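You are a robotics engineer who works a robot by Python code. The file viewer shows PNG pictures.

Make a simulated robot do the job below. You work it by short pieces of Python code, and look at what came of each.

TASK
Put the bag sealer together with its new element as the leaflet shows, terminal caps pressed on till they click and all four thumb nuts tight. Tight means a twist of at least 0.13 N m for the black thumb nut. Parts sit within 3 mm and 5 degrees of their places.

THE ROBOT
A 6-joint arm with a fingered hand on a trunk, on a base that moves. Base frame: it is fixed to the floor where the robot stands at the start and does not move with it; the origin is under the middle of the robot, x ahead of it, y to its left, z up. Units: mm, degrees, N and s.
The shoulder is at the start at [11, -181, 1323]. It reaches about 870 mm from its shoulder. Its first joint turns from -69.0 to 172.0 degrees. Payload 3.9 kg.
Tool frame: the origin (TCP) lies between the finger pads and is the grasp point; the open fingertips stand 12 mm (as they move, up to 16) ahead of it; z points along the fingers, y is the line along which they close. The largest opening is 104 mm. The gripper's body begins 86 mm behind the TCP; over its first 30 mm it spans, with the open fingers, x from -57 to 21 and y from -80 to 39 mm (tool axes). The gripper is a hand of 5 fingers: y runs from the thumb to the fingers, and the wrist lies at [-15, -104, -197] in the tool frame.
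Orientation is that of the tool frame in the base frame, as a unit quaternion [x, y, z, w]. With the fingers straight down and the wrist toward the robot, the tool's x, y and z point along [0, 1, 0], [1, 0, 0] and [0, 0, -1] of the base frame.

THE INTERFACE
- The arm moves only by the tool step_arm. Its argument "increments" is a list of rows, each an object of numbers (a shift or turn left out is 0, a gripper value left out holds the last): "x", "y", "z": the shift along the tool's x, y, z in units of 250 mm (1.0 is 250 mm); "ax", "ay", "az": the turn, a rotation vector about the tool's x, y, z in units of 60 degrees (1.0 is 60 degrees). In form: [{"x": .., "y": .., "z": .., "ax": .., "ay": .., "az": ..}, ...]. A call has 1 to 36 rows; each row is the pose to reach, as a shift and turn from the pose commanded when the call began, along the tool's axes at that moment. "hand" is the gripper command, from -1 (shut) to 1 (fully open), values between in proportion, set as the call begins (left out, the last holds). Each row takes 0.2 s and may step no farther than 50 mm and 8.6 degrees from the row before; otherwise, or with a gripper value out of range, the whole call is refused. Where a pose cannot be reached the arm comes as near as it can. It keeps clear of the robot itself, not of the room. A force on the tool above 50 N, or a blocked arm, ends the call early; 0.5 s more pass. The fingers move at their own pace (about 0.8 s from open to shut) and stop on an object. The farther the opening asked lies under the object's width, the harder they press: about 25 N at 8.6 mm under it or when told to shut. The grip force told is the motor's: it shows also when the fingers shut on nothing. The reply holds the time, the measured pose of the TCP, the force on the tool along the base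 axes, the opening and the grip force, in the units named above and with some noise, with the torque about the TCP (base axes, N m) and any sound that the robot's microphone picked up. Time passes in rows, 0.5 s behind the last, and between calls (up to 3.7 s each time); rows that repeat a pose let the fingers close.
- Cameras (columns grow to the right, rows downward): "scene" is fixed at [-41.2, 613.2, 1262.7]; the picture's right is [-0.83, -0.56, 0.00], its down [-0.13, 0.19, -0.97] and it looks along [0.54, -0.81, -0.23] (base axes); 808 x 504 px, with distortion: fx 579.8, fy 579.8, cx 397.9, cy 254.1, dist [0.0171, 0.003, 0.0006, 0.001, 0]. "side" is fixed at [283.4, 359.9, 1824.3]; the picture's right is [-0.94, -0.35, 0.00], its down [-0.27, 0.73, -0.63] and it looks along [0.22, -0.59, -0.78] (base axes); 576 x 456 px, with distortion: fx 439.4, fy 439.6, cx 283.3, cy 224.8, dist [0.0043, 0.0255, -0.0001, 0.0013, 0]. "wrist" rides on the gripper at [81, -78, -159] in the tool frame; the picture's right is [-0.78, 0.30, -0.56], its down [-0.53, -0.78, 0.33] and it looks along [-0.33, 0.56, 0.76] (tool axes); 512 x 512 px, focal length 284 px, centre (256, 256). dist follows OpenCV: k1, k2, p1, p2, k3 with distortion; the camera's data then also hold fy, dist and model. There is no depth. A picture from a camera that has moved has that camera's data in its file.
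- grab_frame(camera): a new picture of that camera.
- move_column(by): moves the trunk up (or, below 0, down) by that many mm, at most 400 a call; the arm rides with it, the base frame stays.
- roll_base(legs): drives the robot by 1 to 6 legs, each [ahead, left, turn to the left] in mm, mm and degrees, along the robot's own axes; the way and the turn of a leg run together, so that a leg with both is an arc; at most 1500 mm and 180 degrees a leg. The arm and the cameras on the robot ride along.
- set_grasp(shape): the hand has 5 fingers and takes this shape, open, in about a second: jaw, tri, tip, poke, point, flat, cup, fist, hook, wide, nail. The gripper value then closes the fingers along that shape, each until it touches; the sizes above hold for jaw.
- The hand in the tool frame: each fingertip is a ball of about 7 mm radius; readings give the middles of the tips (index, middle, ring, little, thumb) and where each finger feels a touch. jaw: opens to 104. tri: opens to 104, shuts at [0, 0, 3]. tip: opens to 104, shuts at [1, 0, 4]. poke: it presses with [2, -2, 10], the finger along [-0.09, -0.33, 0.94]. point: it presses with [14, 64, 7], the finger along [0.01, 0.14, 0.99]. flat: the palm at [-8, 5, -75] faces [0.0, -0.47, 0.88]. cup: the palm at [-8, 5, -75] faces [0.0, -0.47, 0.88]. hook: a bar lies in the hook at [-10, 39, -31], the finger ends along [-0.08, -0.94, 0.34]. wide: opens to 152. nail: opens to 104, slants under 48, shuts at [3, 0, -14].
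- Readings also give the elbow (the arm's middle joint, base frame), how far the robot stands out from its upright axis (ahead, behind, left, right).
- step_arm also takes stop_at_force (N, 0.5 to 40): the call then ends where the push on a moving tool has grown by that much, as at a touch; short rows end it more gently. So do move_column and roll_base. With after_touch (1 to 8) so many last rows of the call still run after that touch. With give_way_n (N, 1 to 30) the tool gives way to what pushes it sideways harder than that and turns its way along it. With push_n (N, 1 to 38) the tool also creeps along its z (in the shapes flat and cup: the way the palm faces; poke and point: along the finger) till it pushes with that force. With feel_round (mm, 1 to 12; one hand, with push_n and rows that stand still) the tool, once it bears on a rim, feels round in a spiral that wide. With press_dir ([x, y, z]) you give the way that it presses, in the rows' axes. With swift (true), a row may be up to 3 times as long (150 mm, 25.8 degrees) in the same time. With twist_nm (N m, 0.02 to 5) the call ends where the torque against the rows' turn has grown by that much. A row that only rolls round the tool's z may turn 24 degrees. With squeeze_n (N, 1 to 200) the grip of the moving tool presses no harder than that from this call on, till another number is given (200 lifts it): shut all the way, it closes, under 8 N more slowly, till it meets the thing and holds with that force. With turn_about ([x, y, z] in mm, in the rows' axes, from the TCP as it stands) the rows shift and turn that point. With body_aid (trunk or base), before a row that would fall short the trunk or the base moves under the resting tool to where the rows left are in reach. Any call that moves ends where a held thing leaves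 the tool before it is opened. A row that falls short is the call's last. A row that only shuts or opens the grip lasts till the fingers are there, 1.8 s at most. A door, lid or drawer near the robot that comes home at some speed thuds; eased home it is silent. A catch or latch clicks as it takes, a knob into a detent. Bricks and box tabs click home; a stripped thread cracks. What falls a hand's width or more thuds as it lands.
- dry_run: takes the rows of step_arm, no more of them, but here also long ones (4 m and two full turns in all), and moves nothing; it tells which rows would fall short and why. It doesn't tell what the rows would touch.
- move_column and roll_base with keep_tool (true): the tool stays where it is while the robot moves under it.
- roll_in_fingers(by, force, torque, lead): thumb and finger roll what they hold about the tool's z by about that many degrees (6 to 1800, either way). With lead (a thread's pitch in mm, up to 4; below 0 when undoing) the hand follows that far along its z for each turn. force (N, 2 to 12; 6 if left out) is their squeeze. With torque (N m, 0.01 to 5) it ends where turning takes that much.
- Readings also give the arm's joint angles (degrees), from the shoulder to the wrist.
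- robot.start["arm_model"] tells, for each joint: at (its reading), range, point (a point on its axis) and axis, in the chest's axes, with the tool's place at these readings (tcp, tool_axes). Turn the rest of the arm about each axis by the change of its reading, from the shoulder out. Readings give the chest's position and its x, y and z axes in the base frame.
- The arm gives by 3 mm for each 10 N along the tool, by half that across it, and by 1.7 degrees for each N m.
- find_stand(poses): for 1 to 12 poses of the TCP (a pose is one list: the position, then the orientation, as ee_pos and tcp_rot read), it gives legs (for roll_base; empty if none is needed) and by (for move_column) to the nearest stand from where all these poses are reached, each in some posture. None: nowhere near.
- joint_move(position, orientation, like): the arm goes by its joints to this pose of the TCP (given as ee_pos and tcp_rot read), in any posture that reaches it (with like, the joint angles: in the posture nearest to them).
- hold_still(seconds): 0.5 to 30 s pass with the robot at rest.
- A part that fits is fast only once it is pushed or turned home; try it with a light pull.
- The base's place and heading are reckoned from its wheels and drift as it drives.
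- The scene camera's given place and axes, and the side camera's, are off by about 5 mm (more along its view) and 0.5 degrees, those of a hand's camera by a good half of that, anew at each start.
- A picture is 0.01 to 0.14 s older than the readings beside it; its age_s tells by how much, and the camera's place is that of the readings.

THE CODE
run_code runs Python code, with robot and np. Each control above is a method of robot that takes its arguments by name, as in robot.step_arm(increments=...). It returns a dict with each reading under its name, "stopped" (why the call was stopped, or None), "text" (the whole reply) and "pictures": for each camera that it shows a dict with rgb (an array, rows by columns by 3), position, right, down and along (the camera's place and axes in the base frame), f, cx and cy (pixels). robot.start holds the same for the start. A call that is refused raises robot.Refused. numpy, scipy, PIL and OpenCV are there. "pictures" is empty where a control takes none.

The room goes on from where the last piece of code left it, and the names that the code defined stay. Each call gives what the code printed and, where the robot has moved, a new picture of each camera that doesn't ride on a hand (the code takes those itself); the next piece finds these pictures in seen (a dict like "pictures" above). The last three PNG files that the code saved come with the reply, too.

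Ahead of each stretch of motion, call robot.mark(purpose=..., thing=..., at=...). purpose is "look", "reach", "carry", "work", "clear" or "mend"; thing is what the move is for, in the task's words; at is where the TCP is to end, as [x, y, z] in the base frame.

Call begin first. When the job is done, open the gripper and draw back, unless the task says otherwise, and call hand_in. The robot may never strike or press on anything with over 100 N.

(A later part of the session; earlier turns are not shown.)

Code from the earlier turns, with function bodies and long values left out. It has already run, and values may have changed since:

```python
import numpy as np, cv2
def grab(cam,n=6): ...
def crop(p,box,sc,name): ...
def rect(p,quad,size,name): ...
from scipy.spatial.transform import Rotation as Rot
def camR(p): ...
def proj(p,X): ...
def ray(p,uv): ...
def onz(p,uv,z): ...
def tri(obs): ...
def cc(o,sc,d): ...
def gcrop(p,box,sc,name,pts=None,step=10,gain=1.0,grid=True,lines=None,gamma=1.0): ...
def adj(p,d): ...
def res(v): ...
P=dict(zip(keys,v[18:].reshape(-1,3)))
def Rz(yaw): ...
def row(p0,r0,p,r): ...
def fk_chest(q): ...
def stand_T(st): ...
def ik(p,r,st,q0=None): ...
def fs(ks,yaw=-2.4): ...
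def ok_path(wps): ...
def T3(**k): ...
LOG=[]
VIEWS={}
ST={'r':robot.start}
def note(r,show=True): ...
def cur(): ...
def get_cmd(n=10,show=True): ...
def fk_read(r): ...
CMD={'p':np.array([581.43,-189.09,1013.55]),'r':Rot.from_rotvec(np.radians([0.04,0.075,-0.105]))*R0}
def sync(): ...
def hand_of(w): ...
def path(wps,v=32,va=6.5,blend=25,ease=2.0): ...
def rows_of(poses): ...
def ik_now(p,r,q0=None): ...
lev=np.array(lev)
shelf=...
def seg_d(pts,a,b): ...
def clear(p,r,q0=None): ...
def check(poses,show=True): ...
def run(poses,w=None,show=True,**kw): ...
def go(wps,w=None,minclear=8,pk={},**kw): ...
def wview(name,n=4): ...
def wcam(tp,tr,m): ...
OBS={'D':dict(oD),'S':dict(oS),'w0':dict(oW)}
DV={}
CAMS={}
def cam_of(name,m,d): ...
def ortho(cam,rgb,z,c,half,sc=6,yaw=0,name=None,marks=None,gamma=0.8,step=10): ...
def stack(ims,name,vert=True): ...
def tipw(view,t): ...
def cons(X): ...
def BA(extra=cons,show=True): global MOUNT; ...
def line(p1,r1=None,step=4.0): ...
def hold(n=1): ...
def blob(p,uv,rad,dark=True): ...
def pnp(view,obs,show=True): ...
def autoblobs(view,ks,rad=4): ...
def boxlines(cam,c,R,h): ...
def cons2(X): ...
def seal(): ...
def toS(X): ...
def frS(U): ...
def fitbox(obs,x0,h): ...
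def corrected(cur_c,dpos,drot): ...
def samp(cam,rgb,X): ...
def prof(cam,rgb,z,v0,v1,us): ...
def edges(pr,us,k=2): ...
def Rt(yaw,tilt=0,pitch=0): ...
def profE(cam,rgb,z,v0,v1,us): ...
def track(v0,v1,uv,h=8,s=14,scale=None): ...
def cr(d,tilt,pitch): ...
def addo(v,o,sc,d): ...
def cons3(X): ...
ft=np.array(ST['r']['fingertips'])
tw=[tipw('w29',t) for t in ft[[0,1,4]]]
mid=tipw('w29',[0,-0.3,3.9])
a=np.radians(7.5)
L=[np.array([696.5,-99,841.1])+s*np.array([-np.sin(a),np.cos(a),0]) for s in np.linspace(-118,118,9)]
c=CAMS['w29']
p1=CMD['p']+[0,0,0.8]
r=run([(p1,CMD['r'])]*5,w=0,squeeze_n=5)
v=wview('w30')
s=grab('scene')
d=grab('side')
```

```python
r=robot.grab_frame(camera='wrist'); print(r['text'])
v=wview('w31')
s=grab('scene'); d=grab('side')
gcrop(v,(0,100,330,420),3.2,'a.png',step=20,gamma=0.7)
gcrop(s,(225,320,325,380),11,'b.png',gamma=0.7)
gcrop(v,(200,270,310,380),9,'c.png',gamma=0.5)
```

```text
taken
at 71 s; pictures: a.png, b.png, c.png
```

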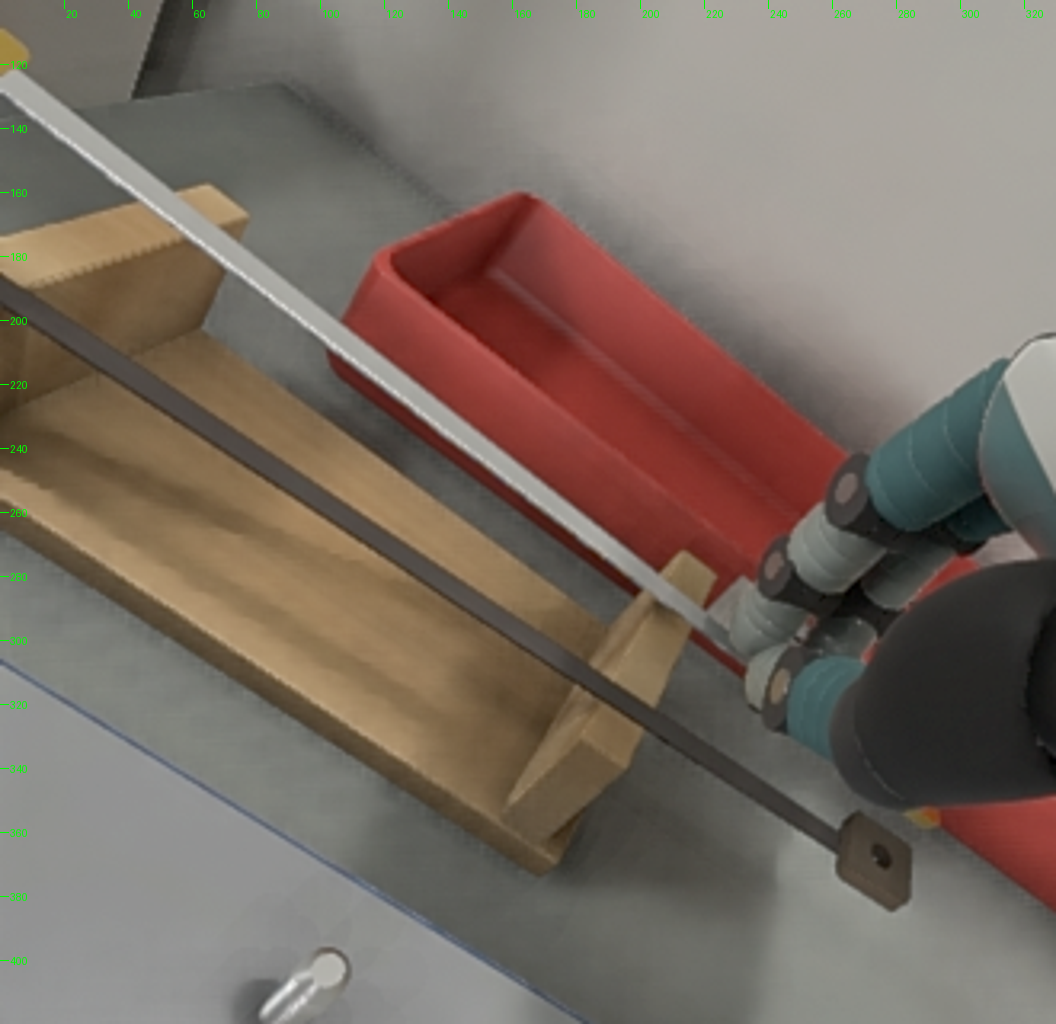

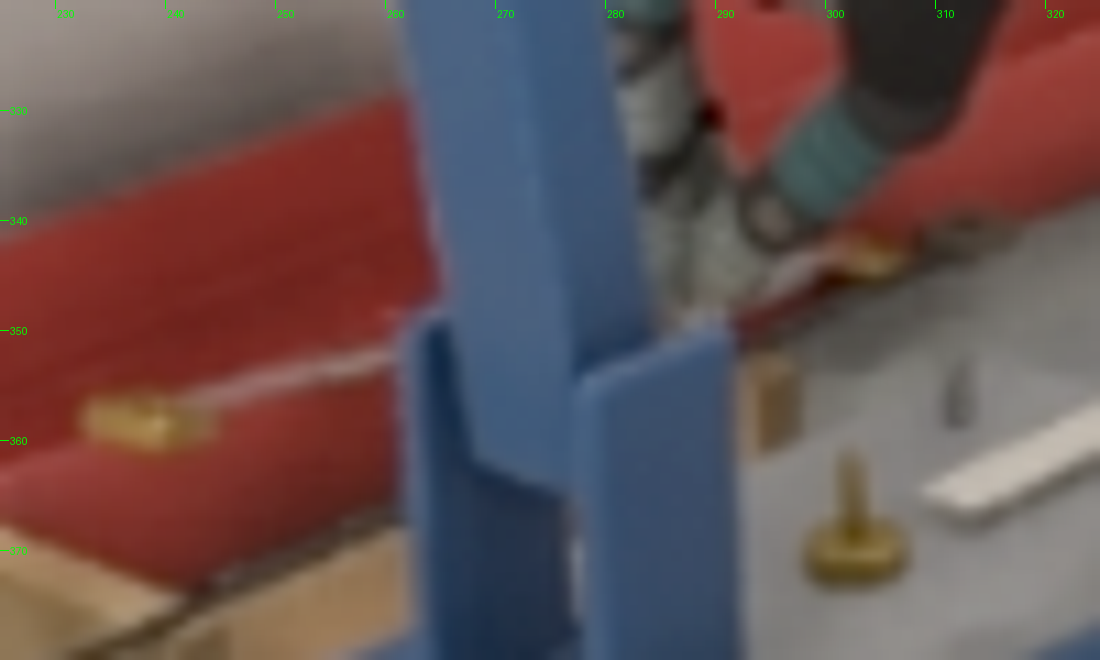

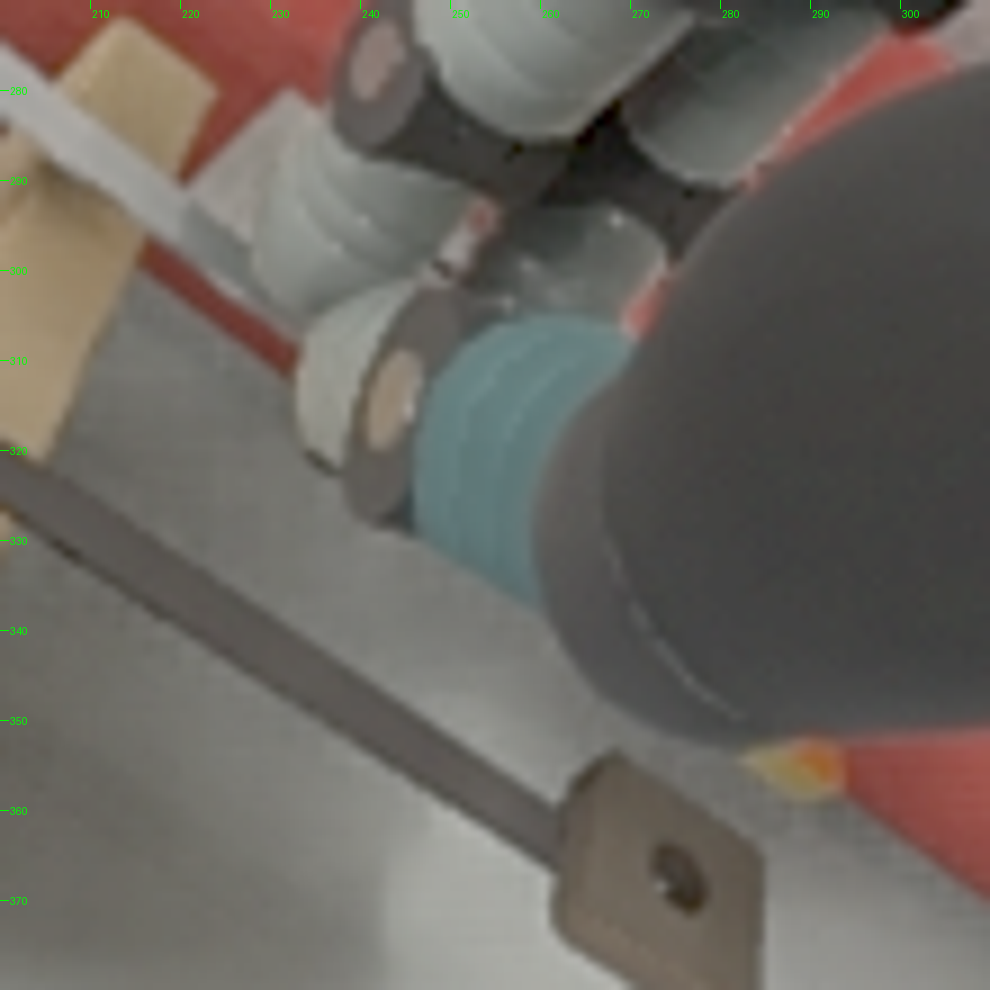

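```python
S_,D_=CAMS['S'],CAMS['D']
eN,e=tri([(S_,(238.3,358.3)),(D_,(176.7,336.0))]); print(eN,e)
v=VIEWS['w31']; 
addo('w31',(0,100),3.2,dict(rNB1=(209,184),rNB2=(250,216),rFB1=(683,550),rFB2=(717,576),rFF1=(583,736),rFF2=(627,766)))
c=pnp('w31',OBS['w31'])
# far eyelet on scene ray at 236 from near
d=ray(S_,(303.5,343.5)); ts=np.linspace(900,1300,4001); X=S_['position']+ts[:,None]*d; i=np.argmin(abs(np.linalg.norm(X-eN,axis=1)-236)+(X[:,1]>-100)*100); print(X[i],proj(c,X[i]))
# ribbon plane from wrist picture
def plane(c,a,b):
    n=np.cross(ray(c,a),ray(c,b)); return n/np.linalg.norm(n)
n1=plane(c,(4,125.5),(215,291)); 
n2=plane(S_,(243,356.5),(260,352.6))
print('dist near',n1@(eN-c['position']),'far',n1@(X[i]-c['position']))
p,r=v['cmd']; dd=DV['w31']; Rw=Rot.from_rotvec(np.radians(dd[3:]))*r
for y in (-108,-113,-126,-135,-144):
    t=(y-eN[1])/(X[i][1]-eN[1]); q=eN+t*(X[i]-eN); print(y,q.round(1),Rw.inv().apply(q-p-dd[:3]).round(1))
print([tipw('w31',t).round(1) for t in np.array(ST['r']['fingertips'])[[0,1,4]]])
```

```text
[663.58  21.85 877.99] [[-0.0, 0.0], [0.0, -0.0]]
w31 [ 0.65 -0.95 -0.49 -0.04 -0.09 -0.1 ] {'rNB1': [0.1, -0.0], 'rNB2': [0.2, 0.2], 'rFB1': [0.3, -0.4], 'rFB2': [-0.3, -0.4], 'rFF1': [-0.2, 0.1], 'rFF2': [0.0, 0.2]}
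[ 725.2  -197.45  816.16] [[286.35 346.59]]
dist near 0.9429329396112448 far -0.24627198929759725
-108 [ 700.1 -108.   841.4] [27.7 -0.6  4.2]
-113 [ 701.5 -113.   840. ] [22.6 -0.4  5.8]
-126 [ 705.1 -126.   836.3] [ 9.3  0.1 10.1]
-135 [ 707.7 -135.   833.8] [ 0.1  0.4 13. ]
-144 [ 710.2 -144.   831.2] [-9.2  0.8 16. ]
[array([ 707.3, -125.9,  844.3]), array([ 707.9, -143.6,  843.8]), array([ 698.5, -135.7,  841.7])]
at 71 s; pictures: none, as the robot has not moved
```

```python
robot.mark(purpose='mend',thing='new element',at=[699.0,-134.7,848.0])
r=run(line(CMD['p']+[-2.3,0,1.8],step=0.8))
print(r['fingertips'])
v=wview('w32')
gcrop(v,(0,100,330,420),3.2,'a.png',step=20,gamma=0.7)
s=grab('scene'); d=grab('side')
stack([gcrop(s,(205,320,325,395),8,'c.png',gamma=0.7),gcrop(d,(145,305,215,365),10,'c.png',gamma=0.7)],'c.png')
```

```text
t 72.5 pos [699.7, -134.5, 848.0] F [0.8, 0.2, -0.1] T [-0.01, 0.01, -0.04] w 0.1 g 4.9 stop None
    joints allow a turn about the tool's z of: [110.0, -40.0]
[[9.1, 5.3, 3.7], [-8.5, 3.9, 3.6], [-24.9, -5.7, -64.2], [-36.4, -5.9, -69.2], [0.4, -4.7, 2.0]]
at 73 s; pictures: scene, side, a.png, c.png
```

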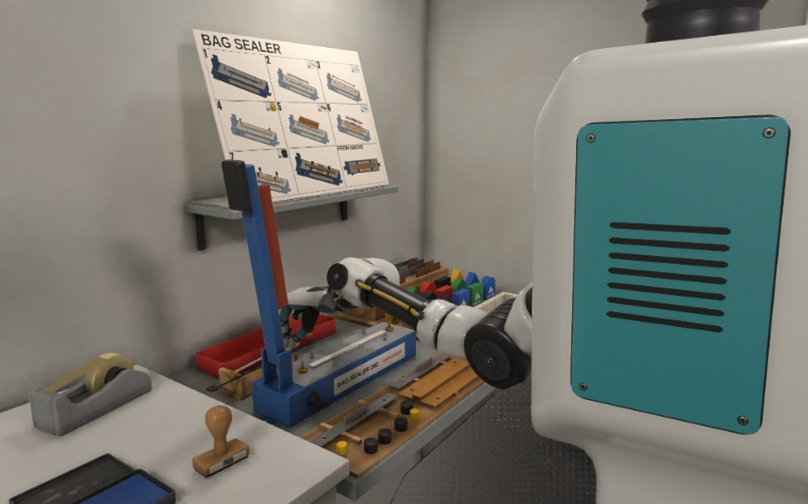

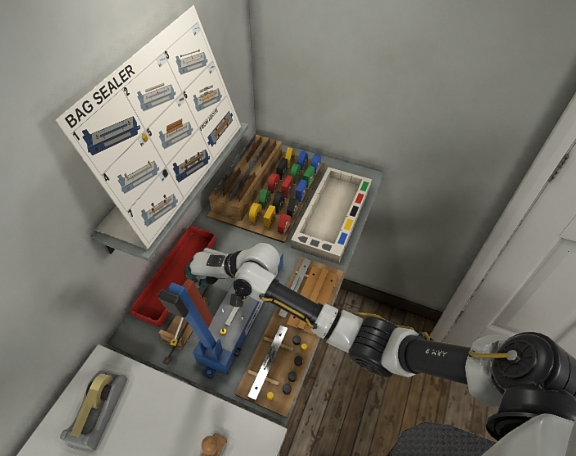

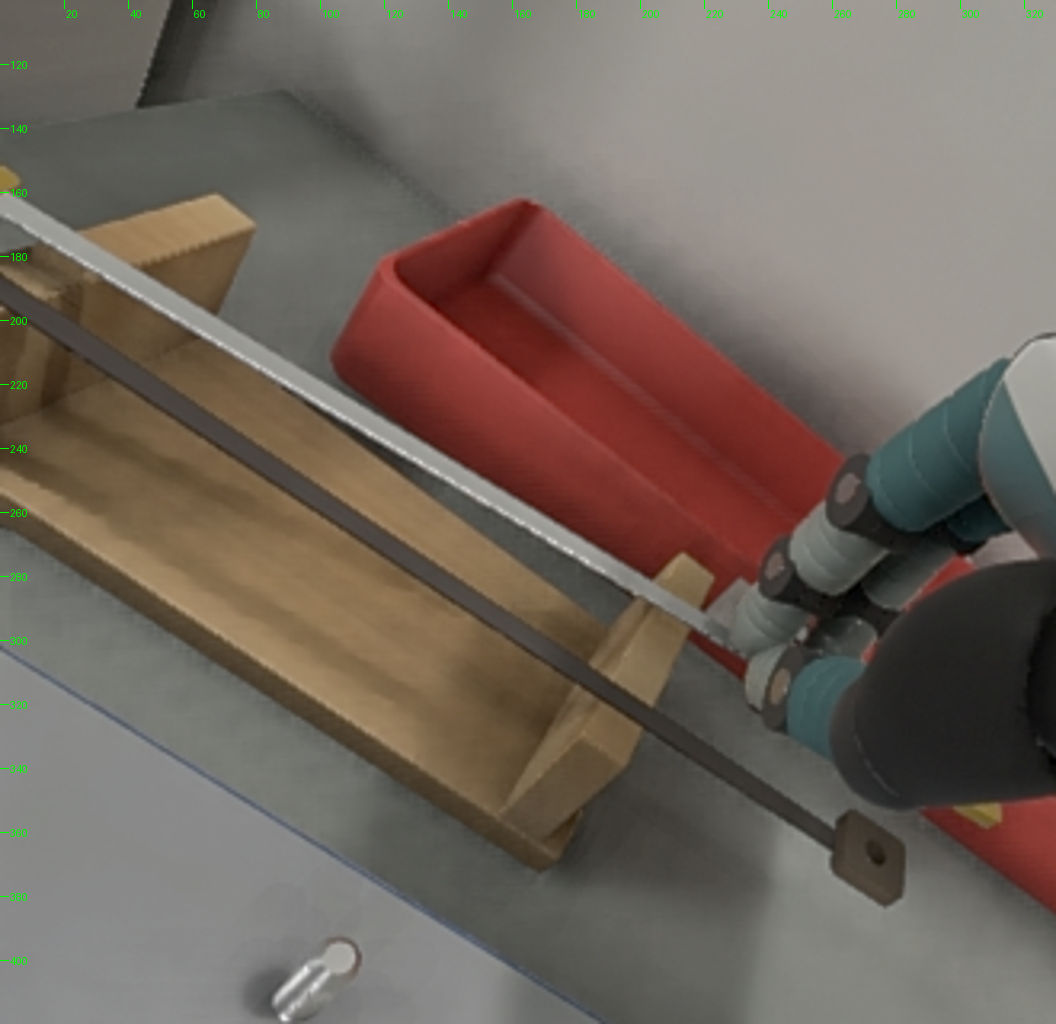

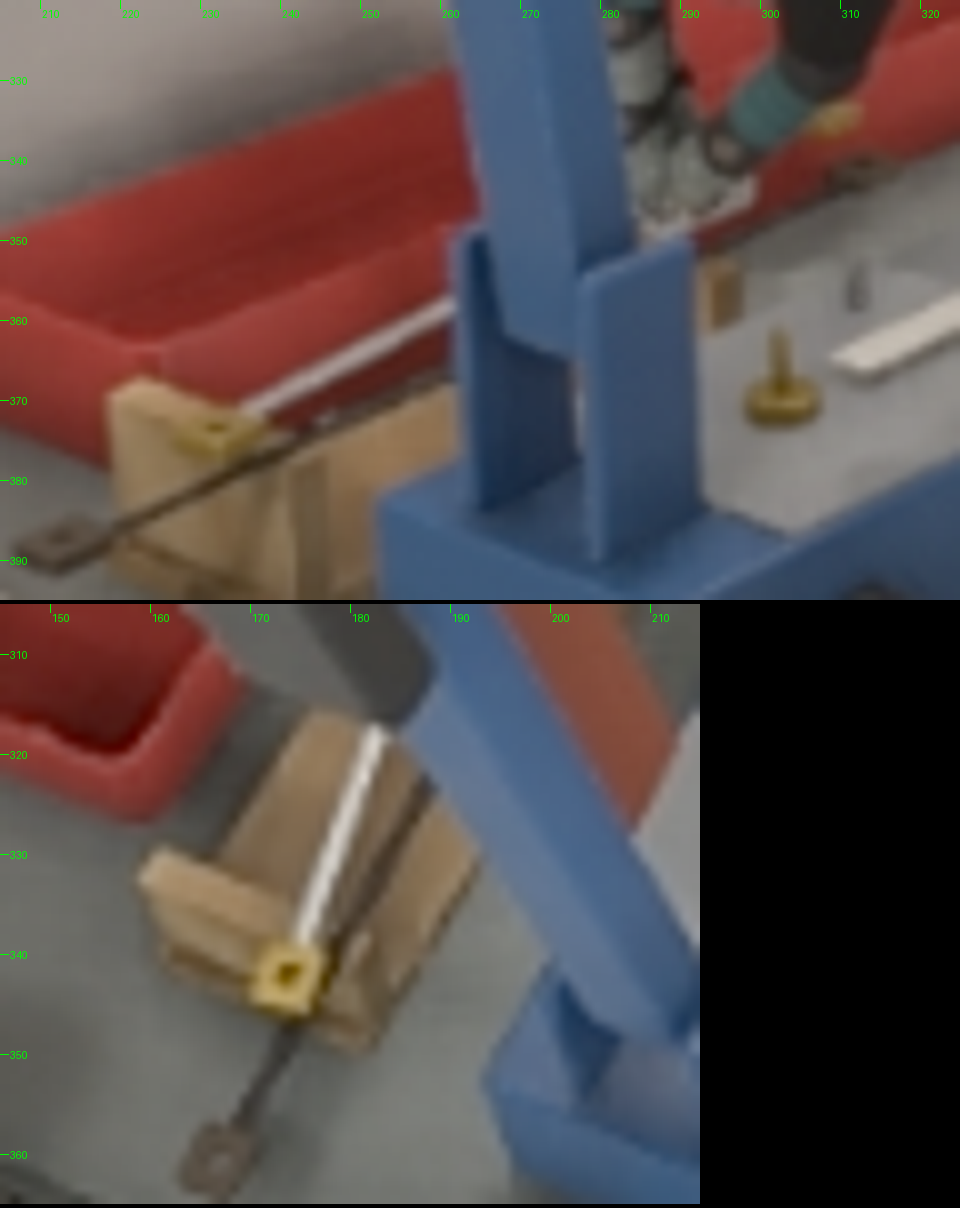

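```python
eN,e=tri([(S_,(232.0,373.5)),(D_,(174.0,342.0))]); print(eN,e)
addo('w32',(0,100),3.2,dict(rNB1=(218,194),rNB2=(257,225),rFB1=(682,553),rFB2=(715,578),rFF1=(581,736),rFF2=(625,766)))
c=pnp('w32',OBS['w32'])
n1=plane(c,(0,163.5),(215,291.5)); print(n1@(eN-c['position']))
for z in (841.1,843,845,847): print(z,onz(S_,(232.0,373.5),z).round(1),onz(D_,(174,342),z).round(1),onz(c,(0,163.5),z).round(1))
print(onz(c,(215,291.5),841.2),onz(S_,(309,334.8),839),onz(S_,(309,334.8),836))
print([tipw('w32',t).round(1) for t in np.array(ST['r']['fingertips'])[[0,1,4]]])
print('old',onz(S_,(212.3,387.3),844).round(1),onz(D_,(166.7,360.3),844).round(1),onz(c,(273.5,366.5),844).round(1),onz(c,(0,191),841.6).round(1))
gcrop(VIEWS['w32'],(0,130,100,240),9,'a.png',gamma=0.7)
gcrop(VIEWS['w32'],(200,270,330,380),8,'b.png',gamma=0.7)
```

```text
[673.12  28.26 851.22] [[0.3, -0.0], [-0.2, 0.1]]
w32 [ 0.82 -0.3   0.39 -0.04 -0.01  0.08] {'rNB1': [-0.2, -0.1], 'rNB2': [0.3, 0.2], 'rFB1': [0.1, -0.3], 'rFB2': [-0.3, -0.2], 'rFF1': [0.1, 0.1], 'rFF2': [0.0, 0.0]}
-0.32096644455982953
841.1 [691.   14.2 841.1] [676.9  24.5 841.1] [684.6  25.8 841.1]
843 [687.7  16.9 843. ] [676.2  25.2 843. ] [682.6  24.3 843. ]
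845 [684.2  19.7 845. ] [675.4  25.8 845. ] [680.5  22.8 845. ]
847 [680.7  22.6 847. ] [674.6  26.5 847. ] [678.4  21.2 847. ]
[ 701.07 -110.77  841.2 ] [ 708.16 -196.13  839.  ] [ 713.49 -201.87  836.  ]
[array([ 705.1, -125.3,  846.9]), array([ 705.8, -142.9,  846.5]), array([ 696.4, -135. ,  844.4])]
old [671.9  70.1 844. ] [669.4  70.7 844. ] [ 671.  -165.5  844. ] [668.4  10.9 841.6]
at 73 s; pictures: a.png, b.png
```

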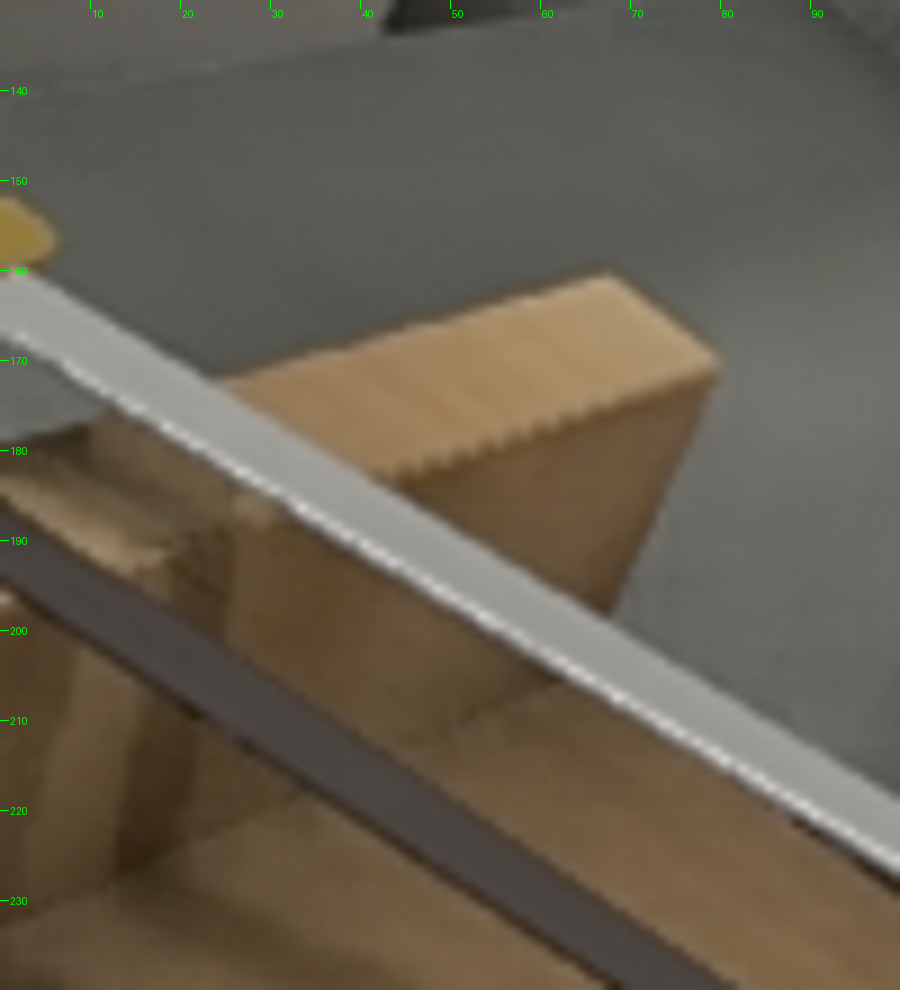

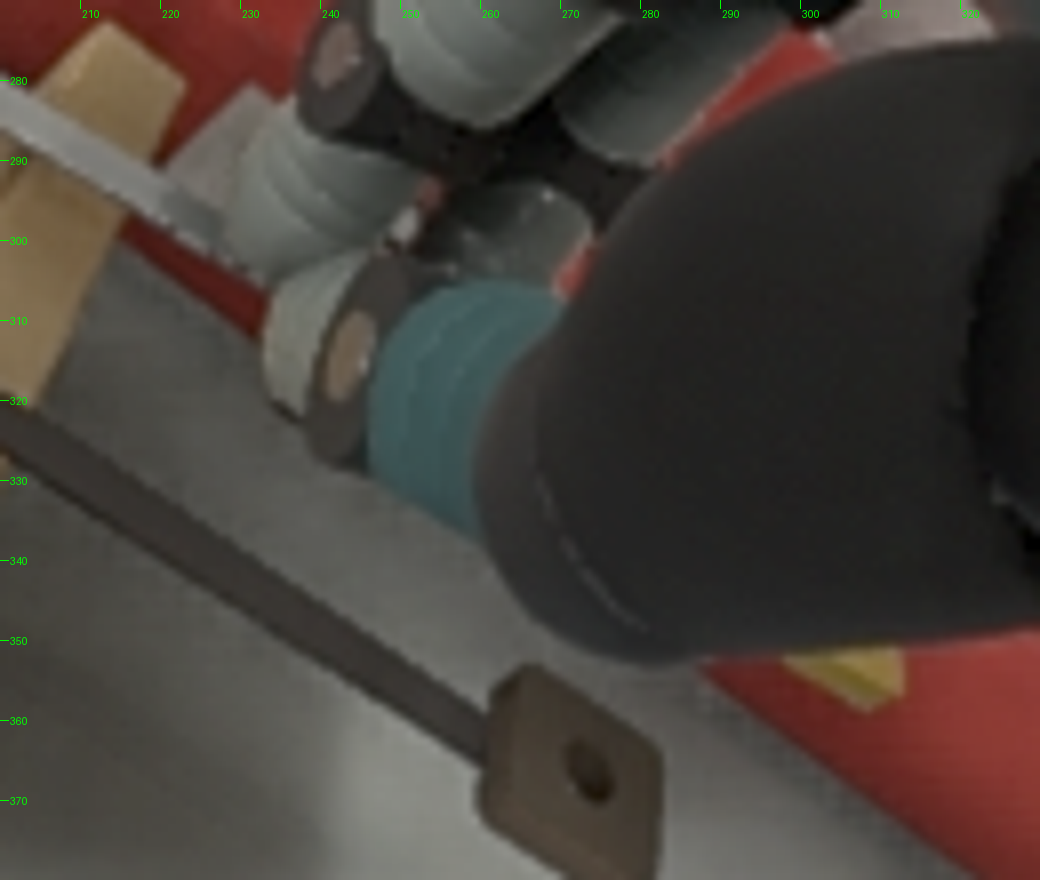

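```python
robot.mark(purpose='mend',thing='new element',at=[696.6,-134.7,848.0])
r=run(line(CMD['p']+[-2.5,0,0.0],step=0.9))
print(r['fingertips'])
v=wview('w33')
gcrop(v,(0,100,330,420),3.2,'a.png',step=20,gamma=0.7)
s=grab('scene'); d=grab('side')
stack([gcrop(s,(205,320,325,395),8,'c.png',gamma=0.7),gcrop(d,(145,305,215,365),10,'c.png',gamma=0.7)],'c.png')
```

```text
t 73.5 pos [696.1, -135.3, 847.2] F [-0.1, -0.8, 0.4] T [-0.03, 0.0, 0.03] w 0.1 g 5.0 stop None
    joints allow a turn about the tool's z of: [110.0, -50.0]
[[9.1, 5.3, 3.7], [-8.5, 3.9, 3.6], [-24.9, -5.7, -64.2], [-36.4, -5.9, -69.2], [0.4, -4.7, 2.0]]
at 74 s; pictures: scene, side, a.png, c.png
```

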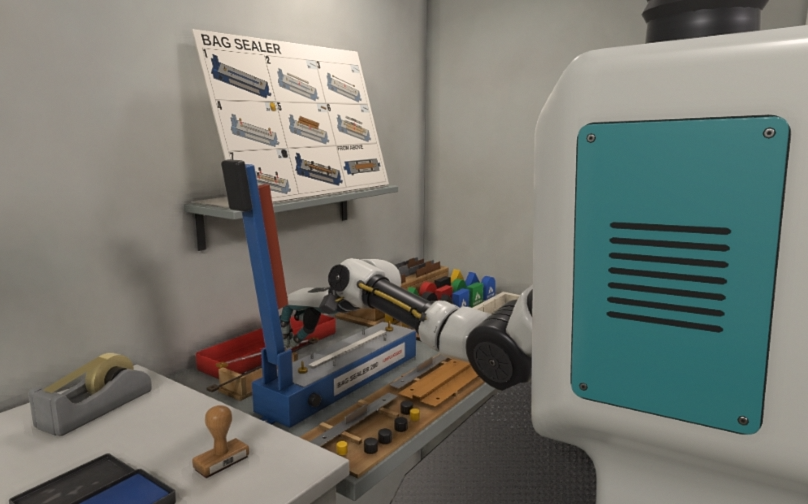

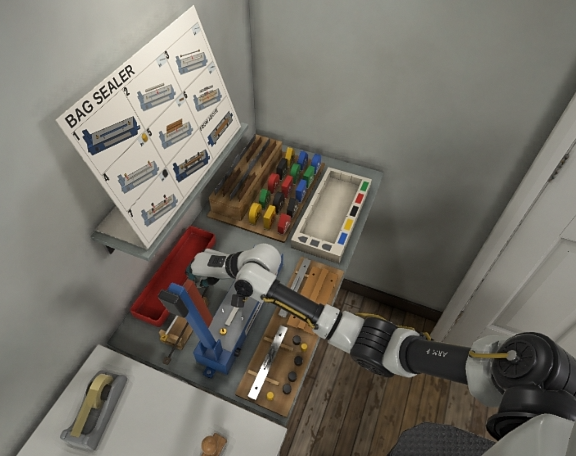

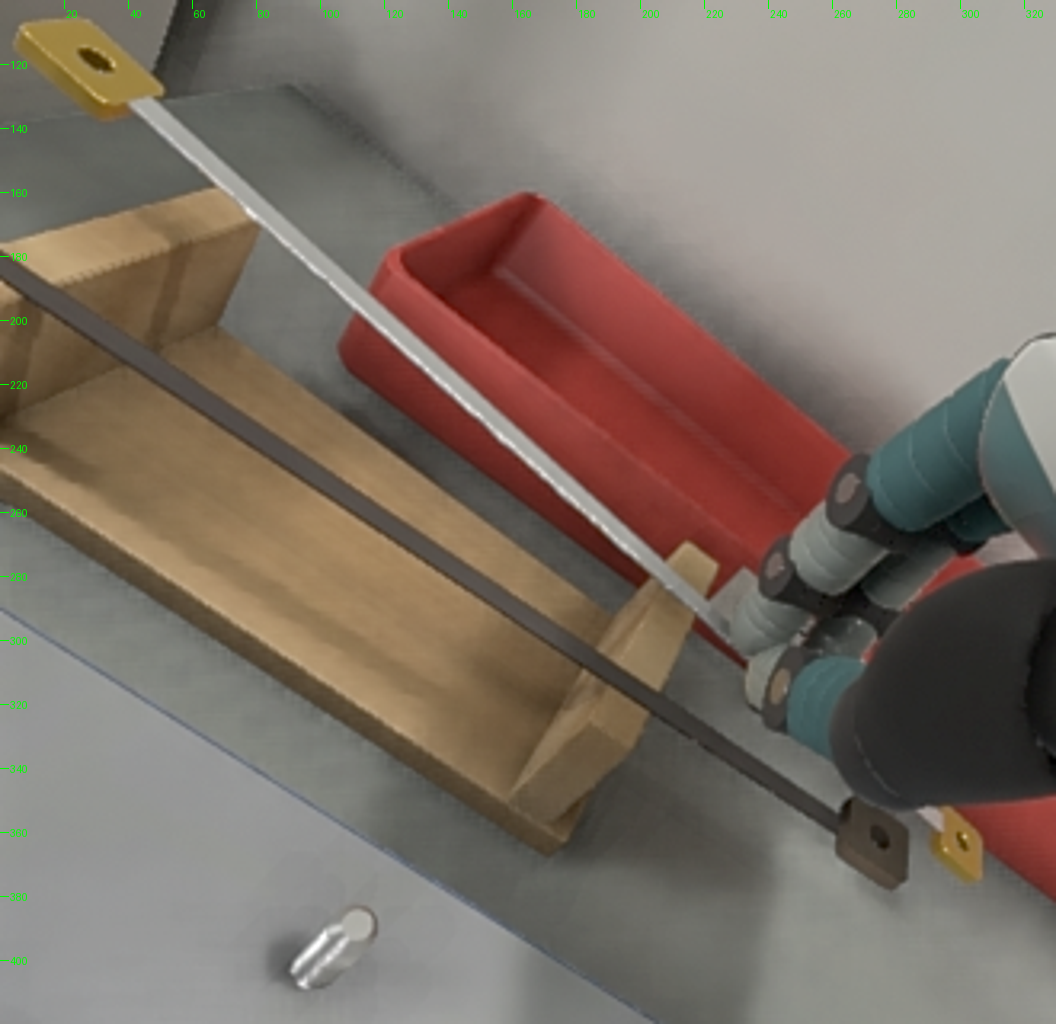

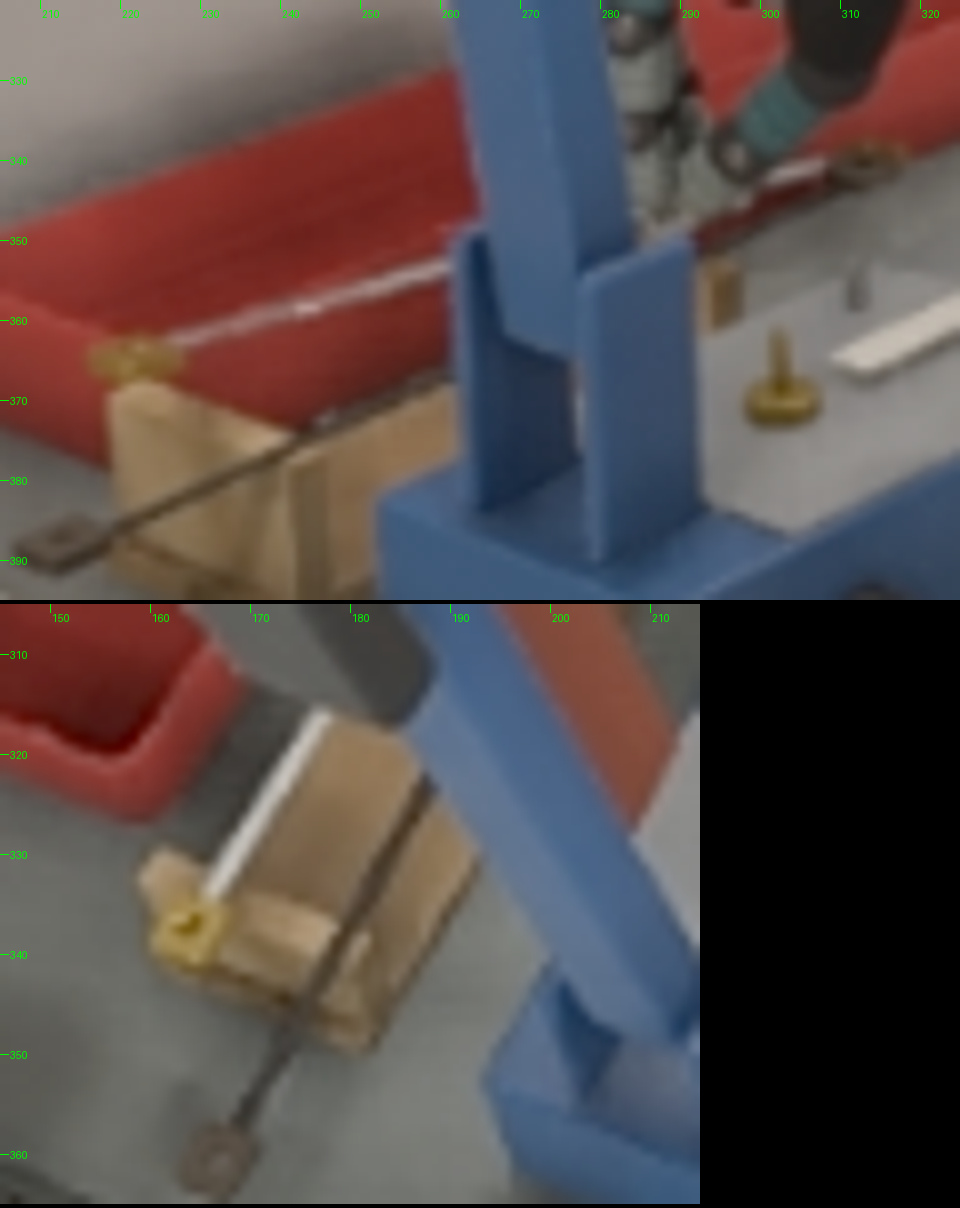

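```python
addo('w33',(0,100),3.2,dict(rNB1=(221,186),rNB2=(260,218),rFB1=(686,541),rFB2=(719,567),rFF1=(590,721),rFF2=(634,750)))
c=pnp('w33',OBS['w33'])
eN,e=tri([(S_,(222.0,364.8)),(D_,(163.8,337.0)),(c,(30.5,118.5))]); print(eN,e)
d=ray(c,(300.8,362.5)); ts=np.linspace(100,400,3001); X=c['position']+ts[:,None]*d; i=np.argmin(abs(np.linalg.norm(X-eN,axis=1)-236)+(X[:,1]>-100)*100); eF=X[i]; print(eF,proj(S_,eF))
for y in (-108,-113,-126,-135,-144):
    t=(y-eN[1])/(eF[1]-eN[1]); q=eN+t*(eF-eN); print(y,q.round(1))
print([tipw('w33',t).round(1) for t in np.array(ST['r']['fingertips'])[[0,1,4]]])
gcrop(VIEWS['w33'],(0,100,70,150),14,'a.png',gamma=0.7)
gcrop(VIEWS['w33'],(250,335,320,385),14,'b.png',gamma=0.7)
```

```text
w33 [ 0.39 -0.75 -0.94  0.07 -0.08 -0.43] {'rNB1': [0.1, 0.0], 'rNB2': [0.6, -0.0], 'rFB1': [0.0, -0.1], 'rFB2': [-0.4, -0.3], 'rFF1': [-0.0, 0.1], 'rFF2': [-0.1, 0.2]}
[697.78  28.57 862.06] [[-0.3, -0.8], [-0.2, -0.3], [-3.3, 2.6]]
[ 702.46 -204.79  827.31] [[314.23 339.55]]
-108 [ 700.5 -108.   841.7]
-113 [ 700.6 -113.   841. ]
-126 [ 700.9 -126.   839. ]
-135 [ 701.1 -135.   837.7]
-144 [ 701.2 -144.   836.4]
[array([ 702.3, -125.8,  845.6]), array([ 702.8, -143.4,  845.1]), array([ 693.4, -135.5,  843.1])]
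at 74 s; pictures: a.png, b.png
```

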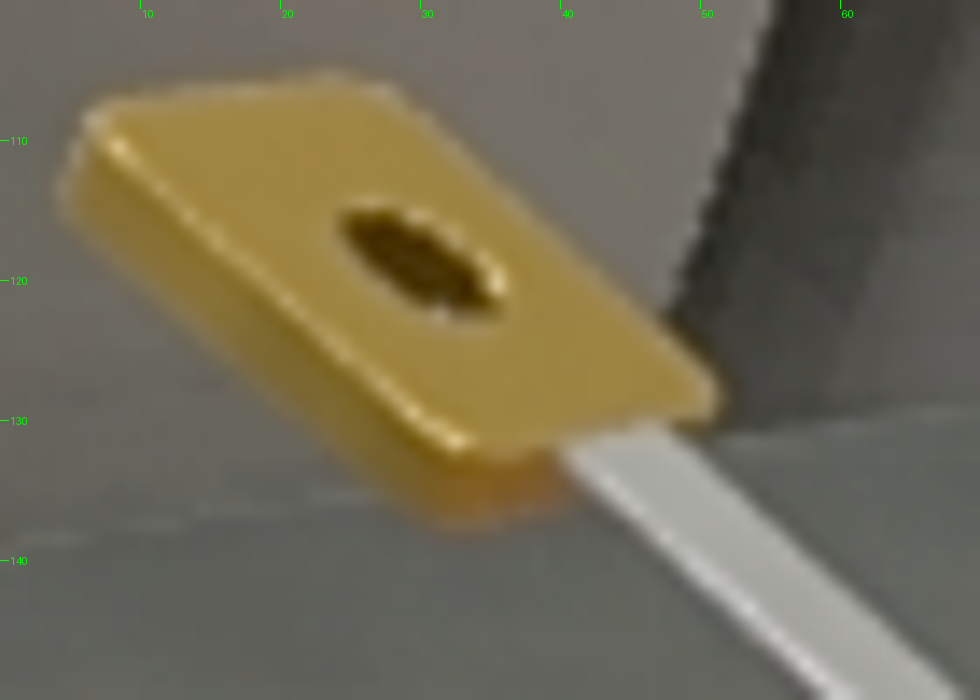

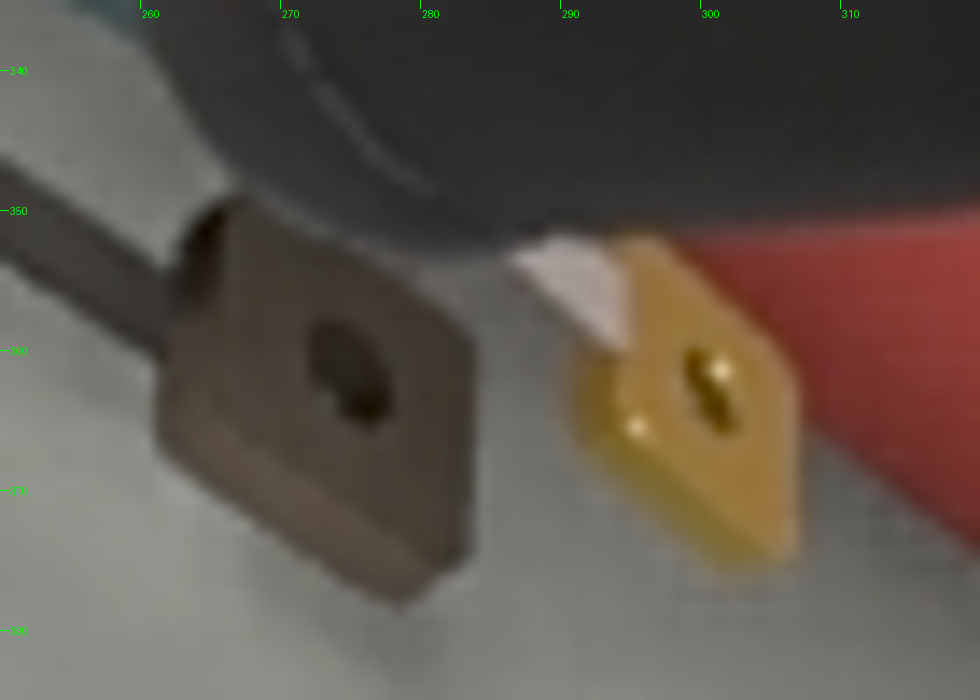

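```python
s=grab('scene')
gcrop(s,(275,305,330,355),18,'a.png',gamma=0.6,step=5,pts=proj(S_,[tipw('w33',t) for t in np.array(ST['r']['fingertips'])[[0,1,4]]]))
gcrop(VIEWS['w33'],(220,270,320,360),10,'b.png',gamma=0.5,pts=proj(c,[tipw('w33',t) for t in np.array(ST['r']['fingertips'])[[0,1,4]]]))
for pit in (-24,-30,-35):
    for y in (-130,):
        print(pit,y,clear(np.array([698,y,845.]),Rt(1.2,0,pit))[::2])
```

```text
-24 -130 (array([ 36.01,  13.36,   0.  ,  66.47,  20.37, -39.81, -10.26]), {'lever': ('cam', 29), 'shelf': ('hand', 129)})
-30 -130 (array([ 32.85,  13.69,   0.  ,  68.33,  22.8 , -32.59, -11.71]), {'lever': ('cam', 40), 'shelf': ('hand', 139)})
-35 -130 (array([ 30.67,  13.9 ,   0.  ,  69.08,  25.79, -26.3 , -14.08]), {'lever': ('cam', 48), 'shelf': ('hand', 145)})
at 74 s; pictures: a.png, b.png
```

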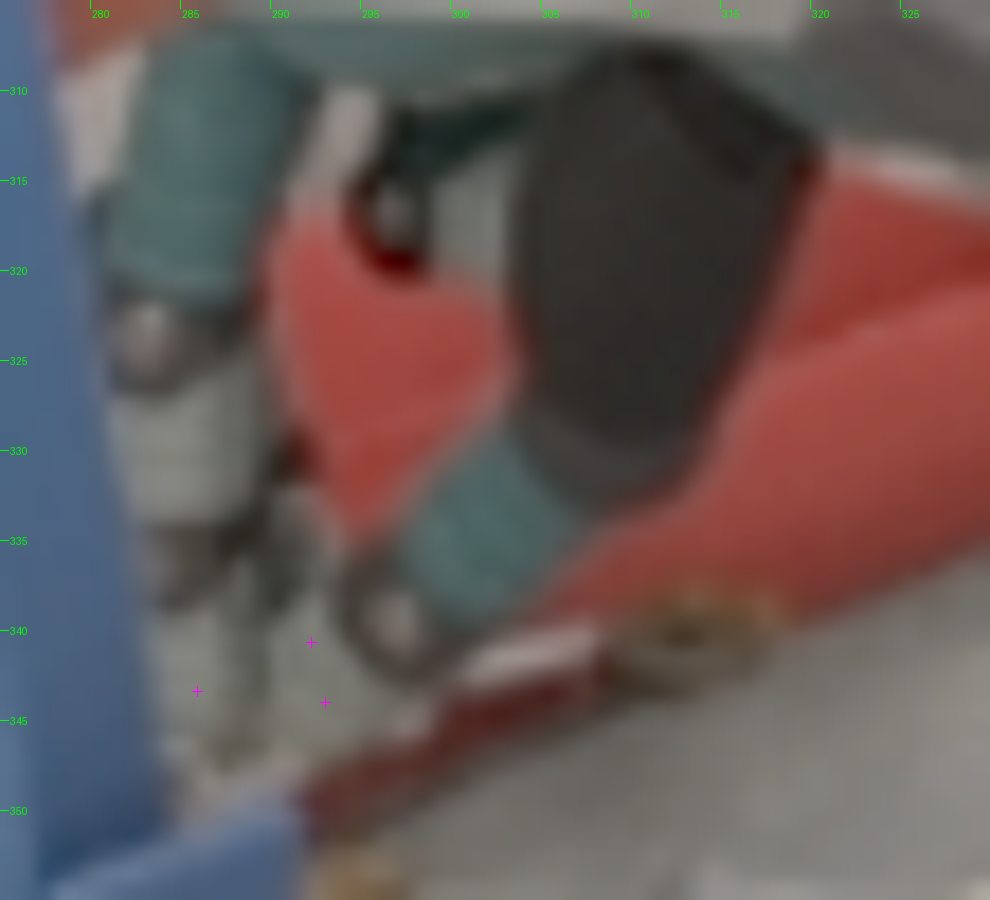

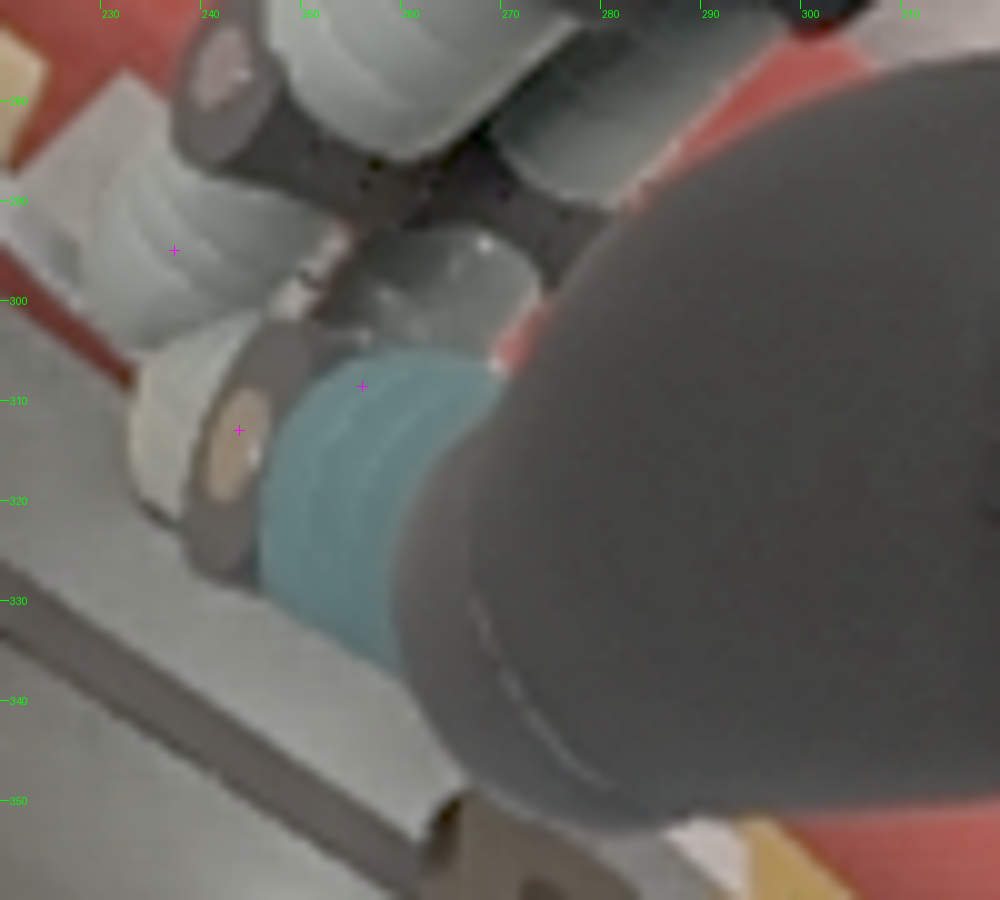

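```python
def totool(view,X):
    p,r=VIEWS[view]['cmd']; dd=DV[view]; Rw=Rot.from_rotvec(np.radians(dd[3:]))*r
    return Rw.inv().apply(np.array(X)-p-dd[:3])
j1,e=tri([(S_,(296.8,339.5)),(c,(243.8,314.5))]); print(j1,e,totool('w33',j1))
j2,e=tri([(S_,(309,328)),(c,(278,333))]); print(j2,e,totool('w33',j2))
i1,e=tri([(S_,(283.8,336.5)),(c,(242.3,277))]); print(i1,e,totool('w33',i1))
t1=totool('w33',j1); t2=totool('w33',j2)
for pit in (-24,-28,-30,-33):
  for op in (0,7):
    R=Rt(1.2,0,pit); p0=np.array([701,-130,841.1])-R.apply([0,-1.0,3.4])
    T0=p0+R.apply([0,-4.7-op,2.0+op*.15]); T1=p0+R.apply([0,t1[1]-op*.85,t1[2]+op*.1]); T2=p0+R.apply([0,t2[1]-op*.5,t2[2]])
    old=np.array([[x,-130,841.6] for x in (668.5,670.7,673)])
    print(pit,op,T0.round(1),T1.round(1),T2.round(1),'clr',round(seg_d(old,T0,T1)-8,1),round(seg_d(old,T1,T2)-8.5,1))
```

```text
[ 674.75 -127.34  858.64] [[0.3, 0.2], [0.3, -1.0]] [ 10.46 -14.54 -19.42]
[ 648.88 -134.4   884.2 ] [[0.6, 0.4], [0.4, -2.7]] [  6.21 -28.27 -53.56]
[ 698.82 -117.49  862.9 ] [[0.0, 0.0], [0.0, -0.1]] [ 17.71  10.   -13.1 ]
-24 0 [ 697.1 -130.1  840.9] [ 679.4 -130.5  856.4] [ 652.9 -131.   882. ] clr 7.3 7.6
-24 7 [ 691.1 -130.2  837.1] [ 674.2 -130.6  853.4] [ 649.7 -131.1  880.6] clr 1.3 3.4
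-28 0 [ 697.1 -130.1  840.6] [ 678.3 -130.5  854.9] [ 650.2 -131.1  878.6] clr 5.8 5.8
-28 7 [ 691.4 -130.2  836.4] [ 673.4 -130.6  851.5] [ 647.1 -131.1  877. ] clr -0.2 1.4
-30 0 [ 697.1 -130.1  840.5] [ 677.9 -130.5  854.1] [ 648.9 -131.1  876.8] clr 5.0 4.9
-30 7 [ 691.6 -130.2  836.1] [ 673.1 -130.6  850.5] [ 645.9 -131.2  875.1] clr -0.9 0.4
-33 0 [ 697.1 -130.1  840.3] [ 677.2 -130.5  852.9] [ 647.1 -131.1  874. ] clr 3.8 3.5
-33 7 [ 691.8 -130.2  835.6] [ 672.6 -130.6  849. ] [ 644.2 -131.2  872.1] clr -2.1 -1.0
at 74 s; pictures: none, as the robot has not moved
```

```python
print(np.array(shelf).min(0),np.array(shelf).max(0),len(shelf))
print(np.array(lev).min(0),np.array(lev).max(0))
print([(j['range']) for j in robot.start['arm_model']['joints']] if 'joints' in robot.start['arm_model'] else robot.start['arm_model'])
for pit in (0,10,15,20,25):
    for y in (-85,):
        q,e,o,pt=clear(np.array([701,y,845.]),Rt(1.2,0,pit)); print(pit,y,q.round(0),np.round(e,1),o,pt[5].round(0),pt[3].round(0))
s=grab('scene'); d=grab('side')
sh=np.array(shelf)
gcrop(s,(170,170,420,340),4.5,'a.png',gamma=0.8,step=20,pts=proj(S_,[P['shN'],P['shN']+[0,0,-24],[705,-400,1109.4],[705,-400,1085],[705,-100,1085]]))
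gcrop(d,(80,100,300,330),5,'b.png',gamma=0.8,step=20,pts=proj(D_,[P['shN'],P['shN']+[0,0,-24],[705,-400,1109.4],[705,-400,1085],[705,-100,1085]]))
```

```text
[ 694.29 -480.   1085.  ] [ 759.97  -24.   1140.  ] 290
[557.  -1. 850.] [ 601.    91.1 1198. ]
{'at': [42.99, -7.99, 0.0, 96.3, -8.16, -102.0, -0.9], 'range': [[-66.0, 170.0], [-23.0, 147.0], [0.0, 0.0], [2.0, 144.0], [-164.0, 164.0], [-115.0, 115.0], [-172.0, 172.0]], 'point': [[38.0, -109.3, 1.3], [38.0, -179.0, 1.4], [105.2, -165.3, -70.5], [283.7, -133.4, -217.7], [369.3, -130.6, -163.4], [502.9, -195.2, -7.6], [536.2, -195.3, -51.4]], 'axis': [[0.0, -1.0, 0.0017], [-0.7305, -0.0012, -0.683], [0.0, 0.0, 0.0], [0.095, -0.9905, -0.0999], [0.6519, -0.014, 0.7582], [-0.0127, -0.9999, -0.0075], [0.6062, -0.0018, -0.7953]], 'slides': [False, False, False, False, False, False, False], 'tcp': [608.4, -180.7, -204.3], 'tool_axes': [[0.0002, 1.0, -0.0021], [1.0, -0.0002, 0.0055], [0.0055, -0.0021, -1.0]]}
0 -85 [ 54.   6.   0.  46.   8. -61.  -7.] 0.0 {'lever': ('cam', -2), 'shelf': ('hous', 67)} [ 597. -102. 1042.] [ 298.  -14. 1036.]
10 -85 [ 72.   6.   0.  12.   6. -55.  -8.] 1.6 {'lever': ('fore', 3), 'shelf': ('hous', 28)} [ 631. -101. 1057.] [ 343.  -10. 1134.]
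15 -85 [ 73.   5.   0.  12.   4. -58.  -7.] 13.3 {'lever': ('fore', 0), 'shelf': ('hous', 26)} [ 632.  -97. 1063.] [ 344.   -8. 1137.]
20 -85 [ 73.   5.   0.  11.   3. -60.  -6.] 25.3 {'lever': ('fore', -2), 'shelf': ('hous', 24)} [ 634.  -94. 1067.] [ 345.   -6. 1139.]
25 -85 [ 74.   5.   0.  11.   2. -63.  -6.] 37.5 {'lever': ('fore', -5), 'shelf': ('hous', 23)} [ 636.  -91. 1071.] [ 345.   -4. 1141.]
at 74 s; pictures: a.png, b.png
```

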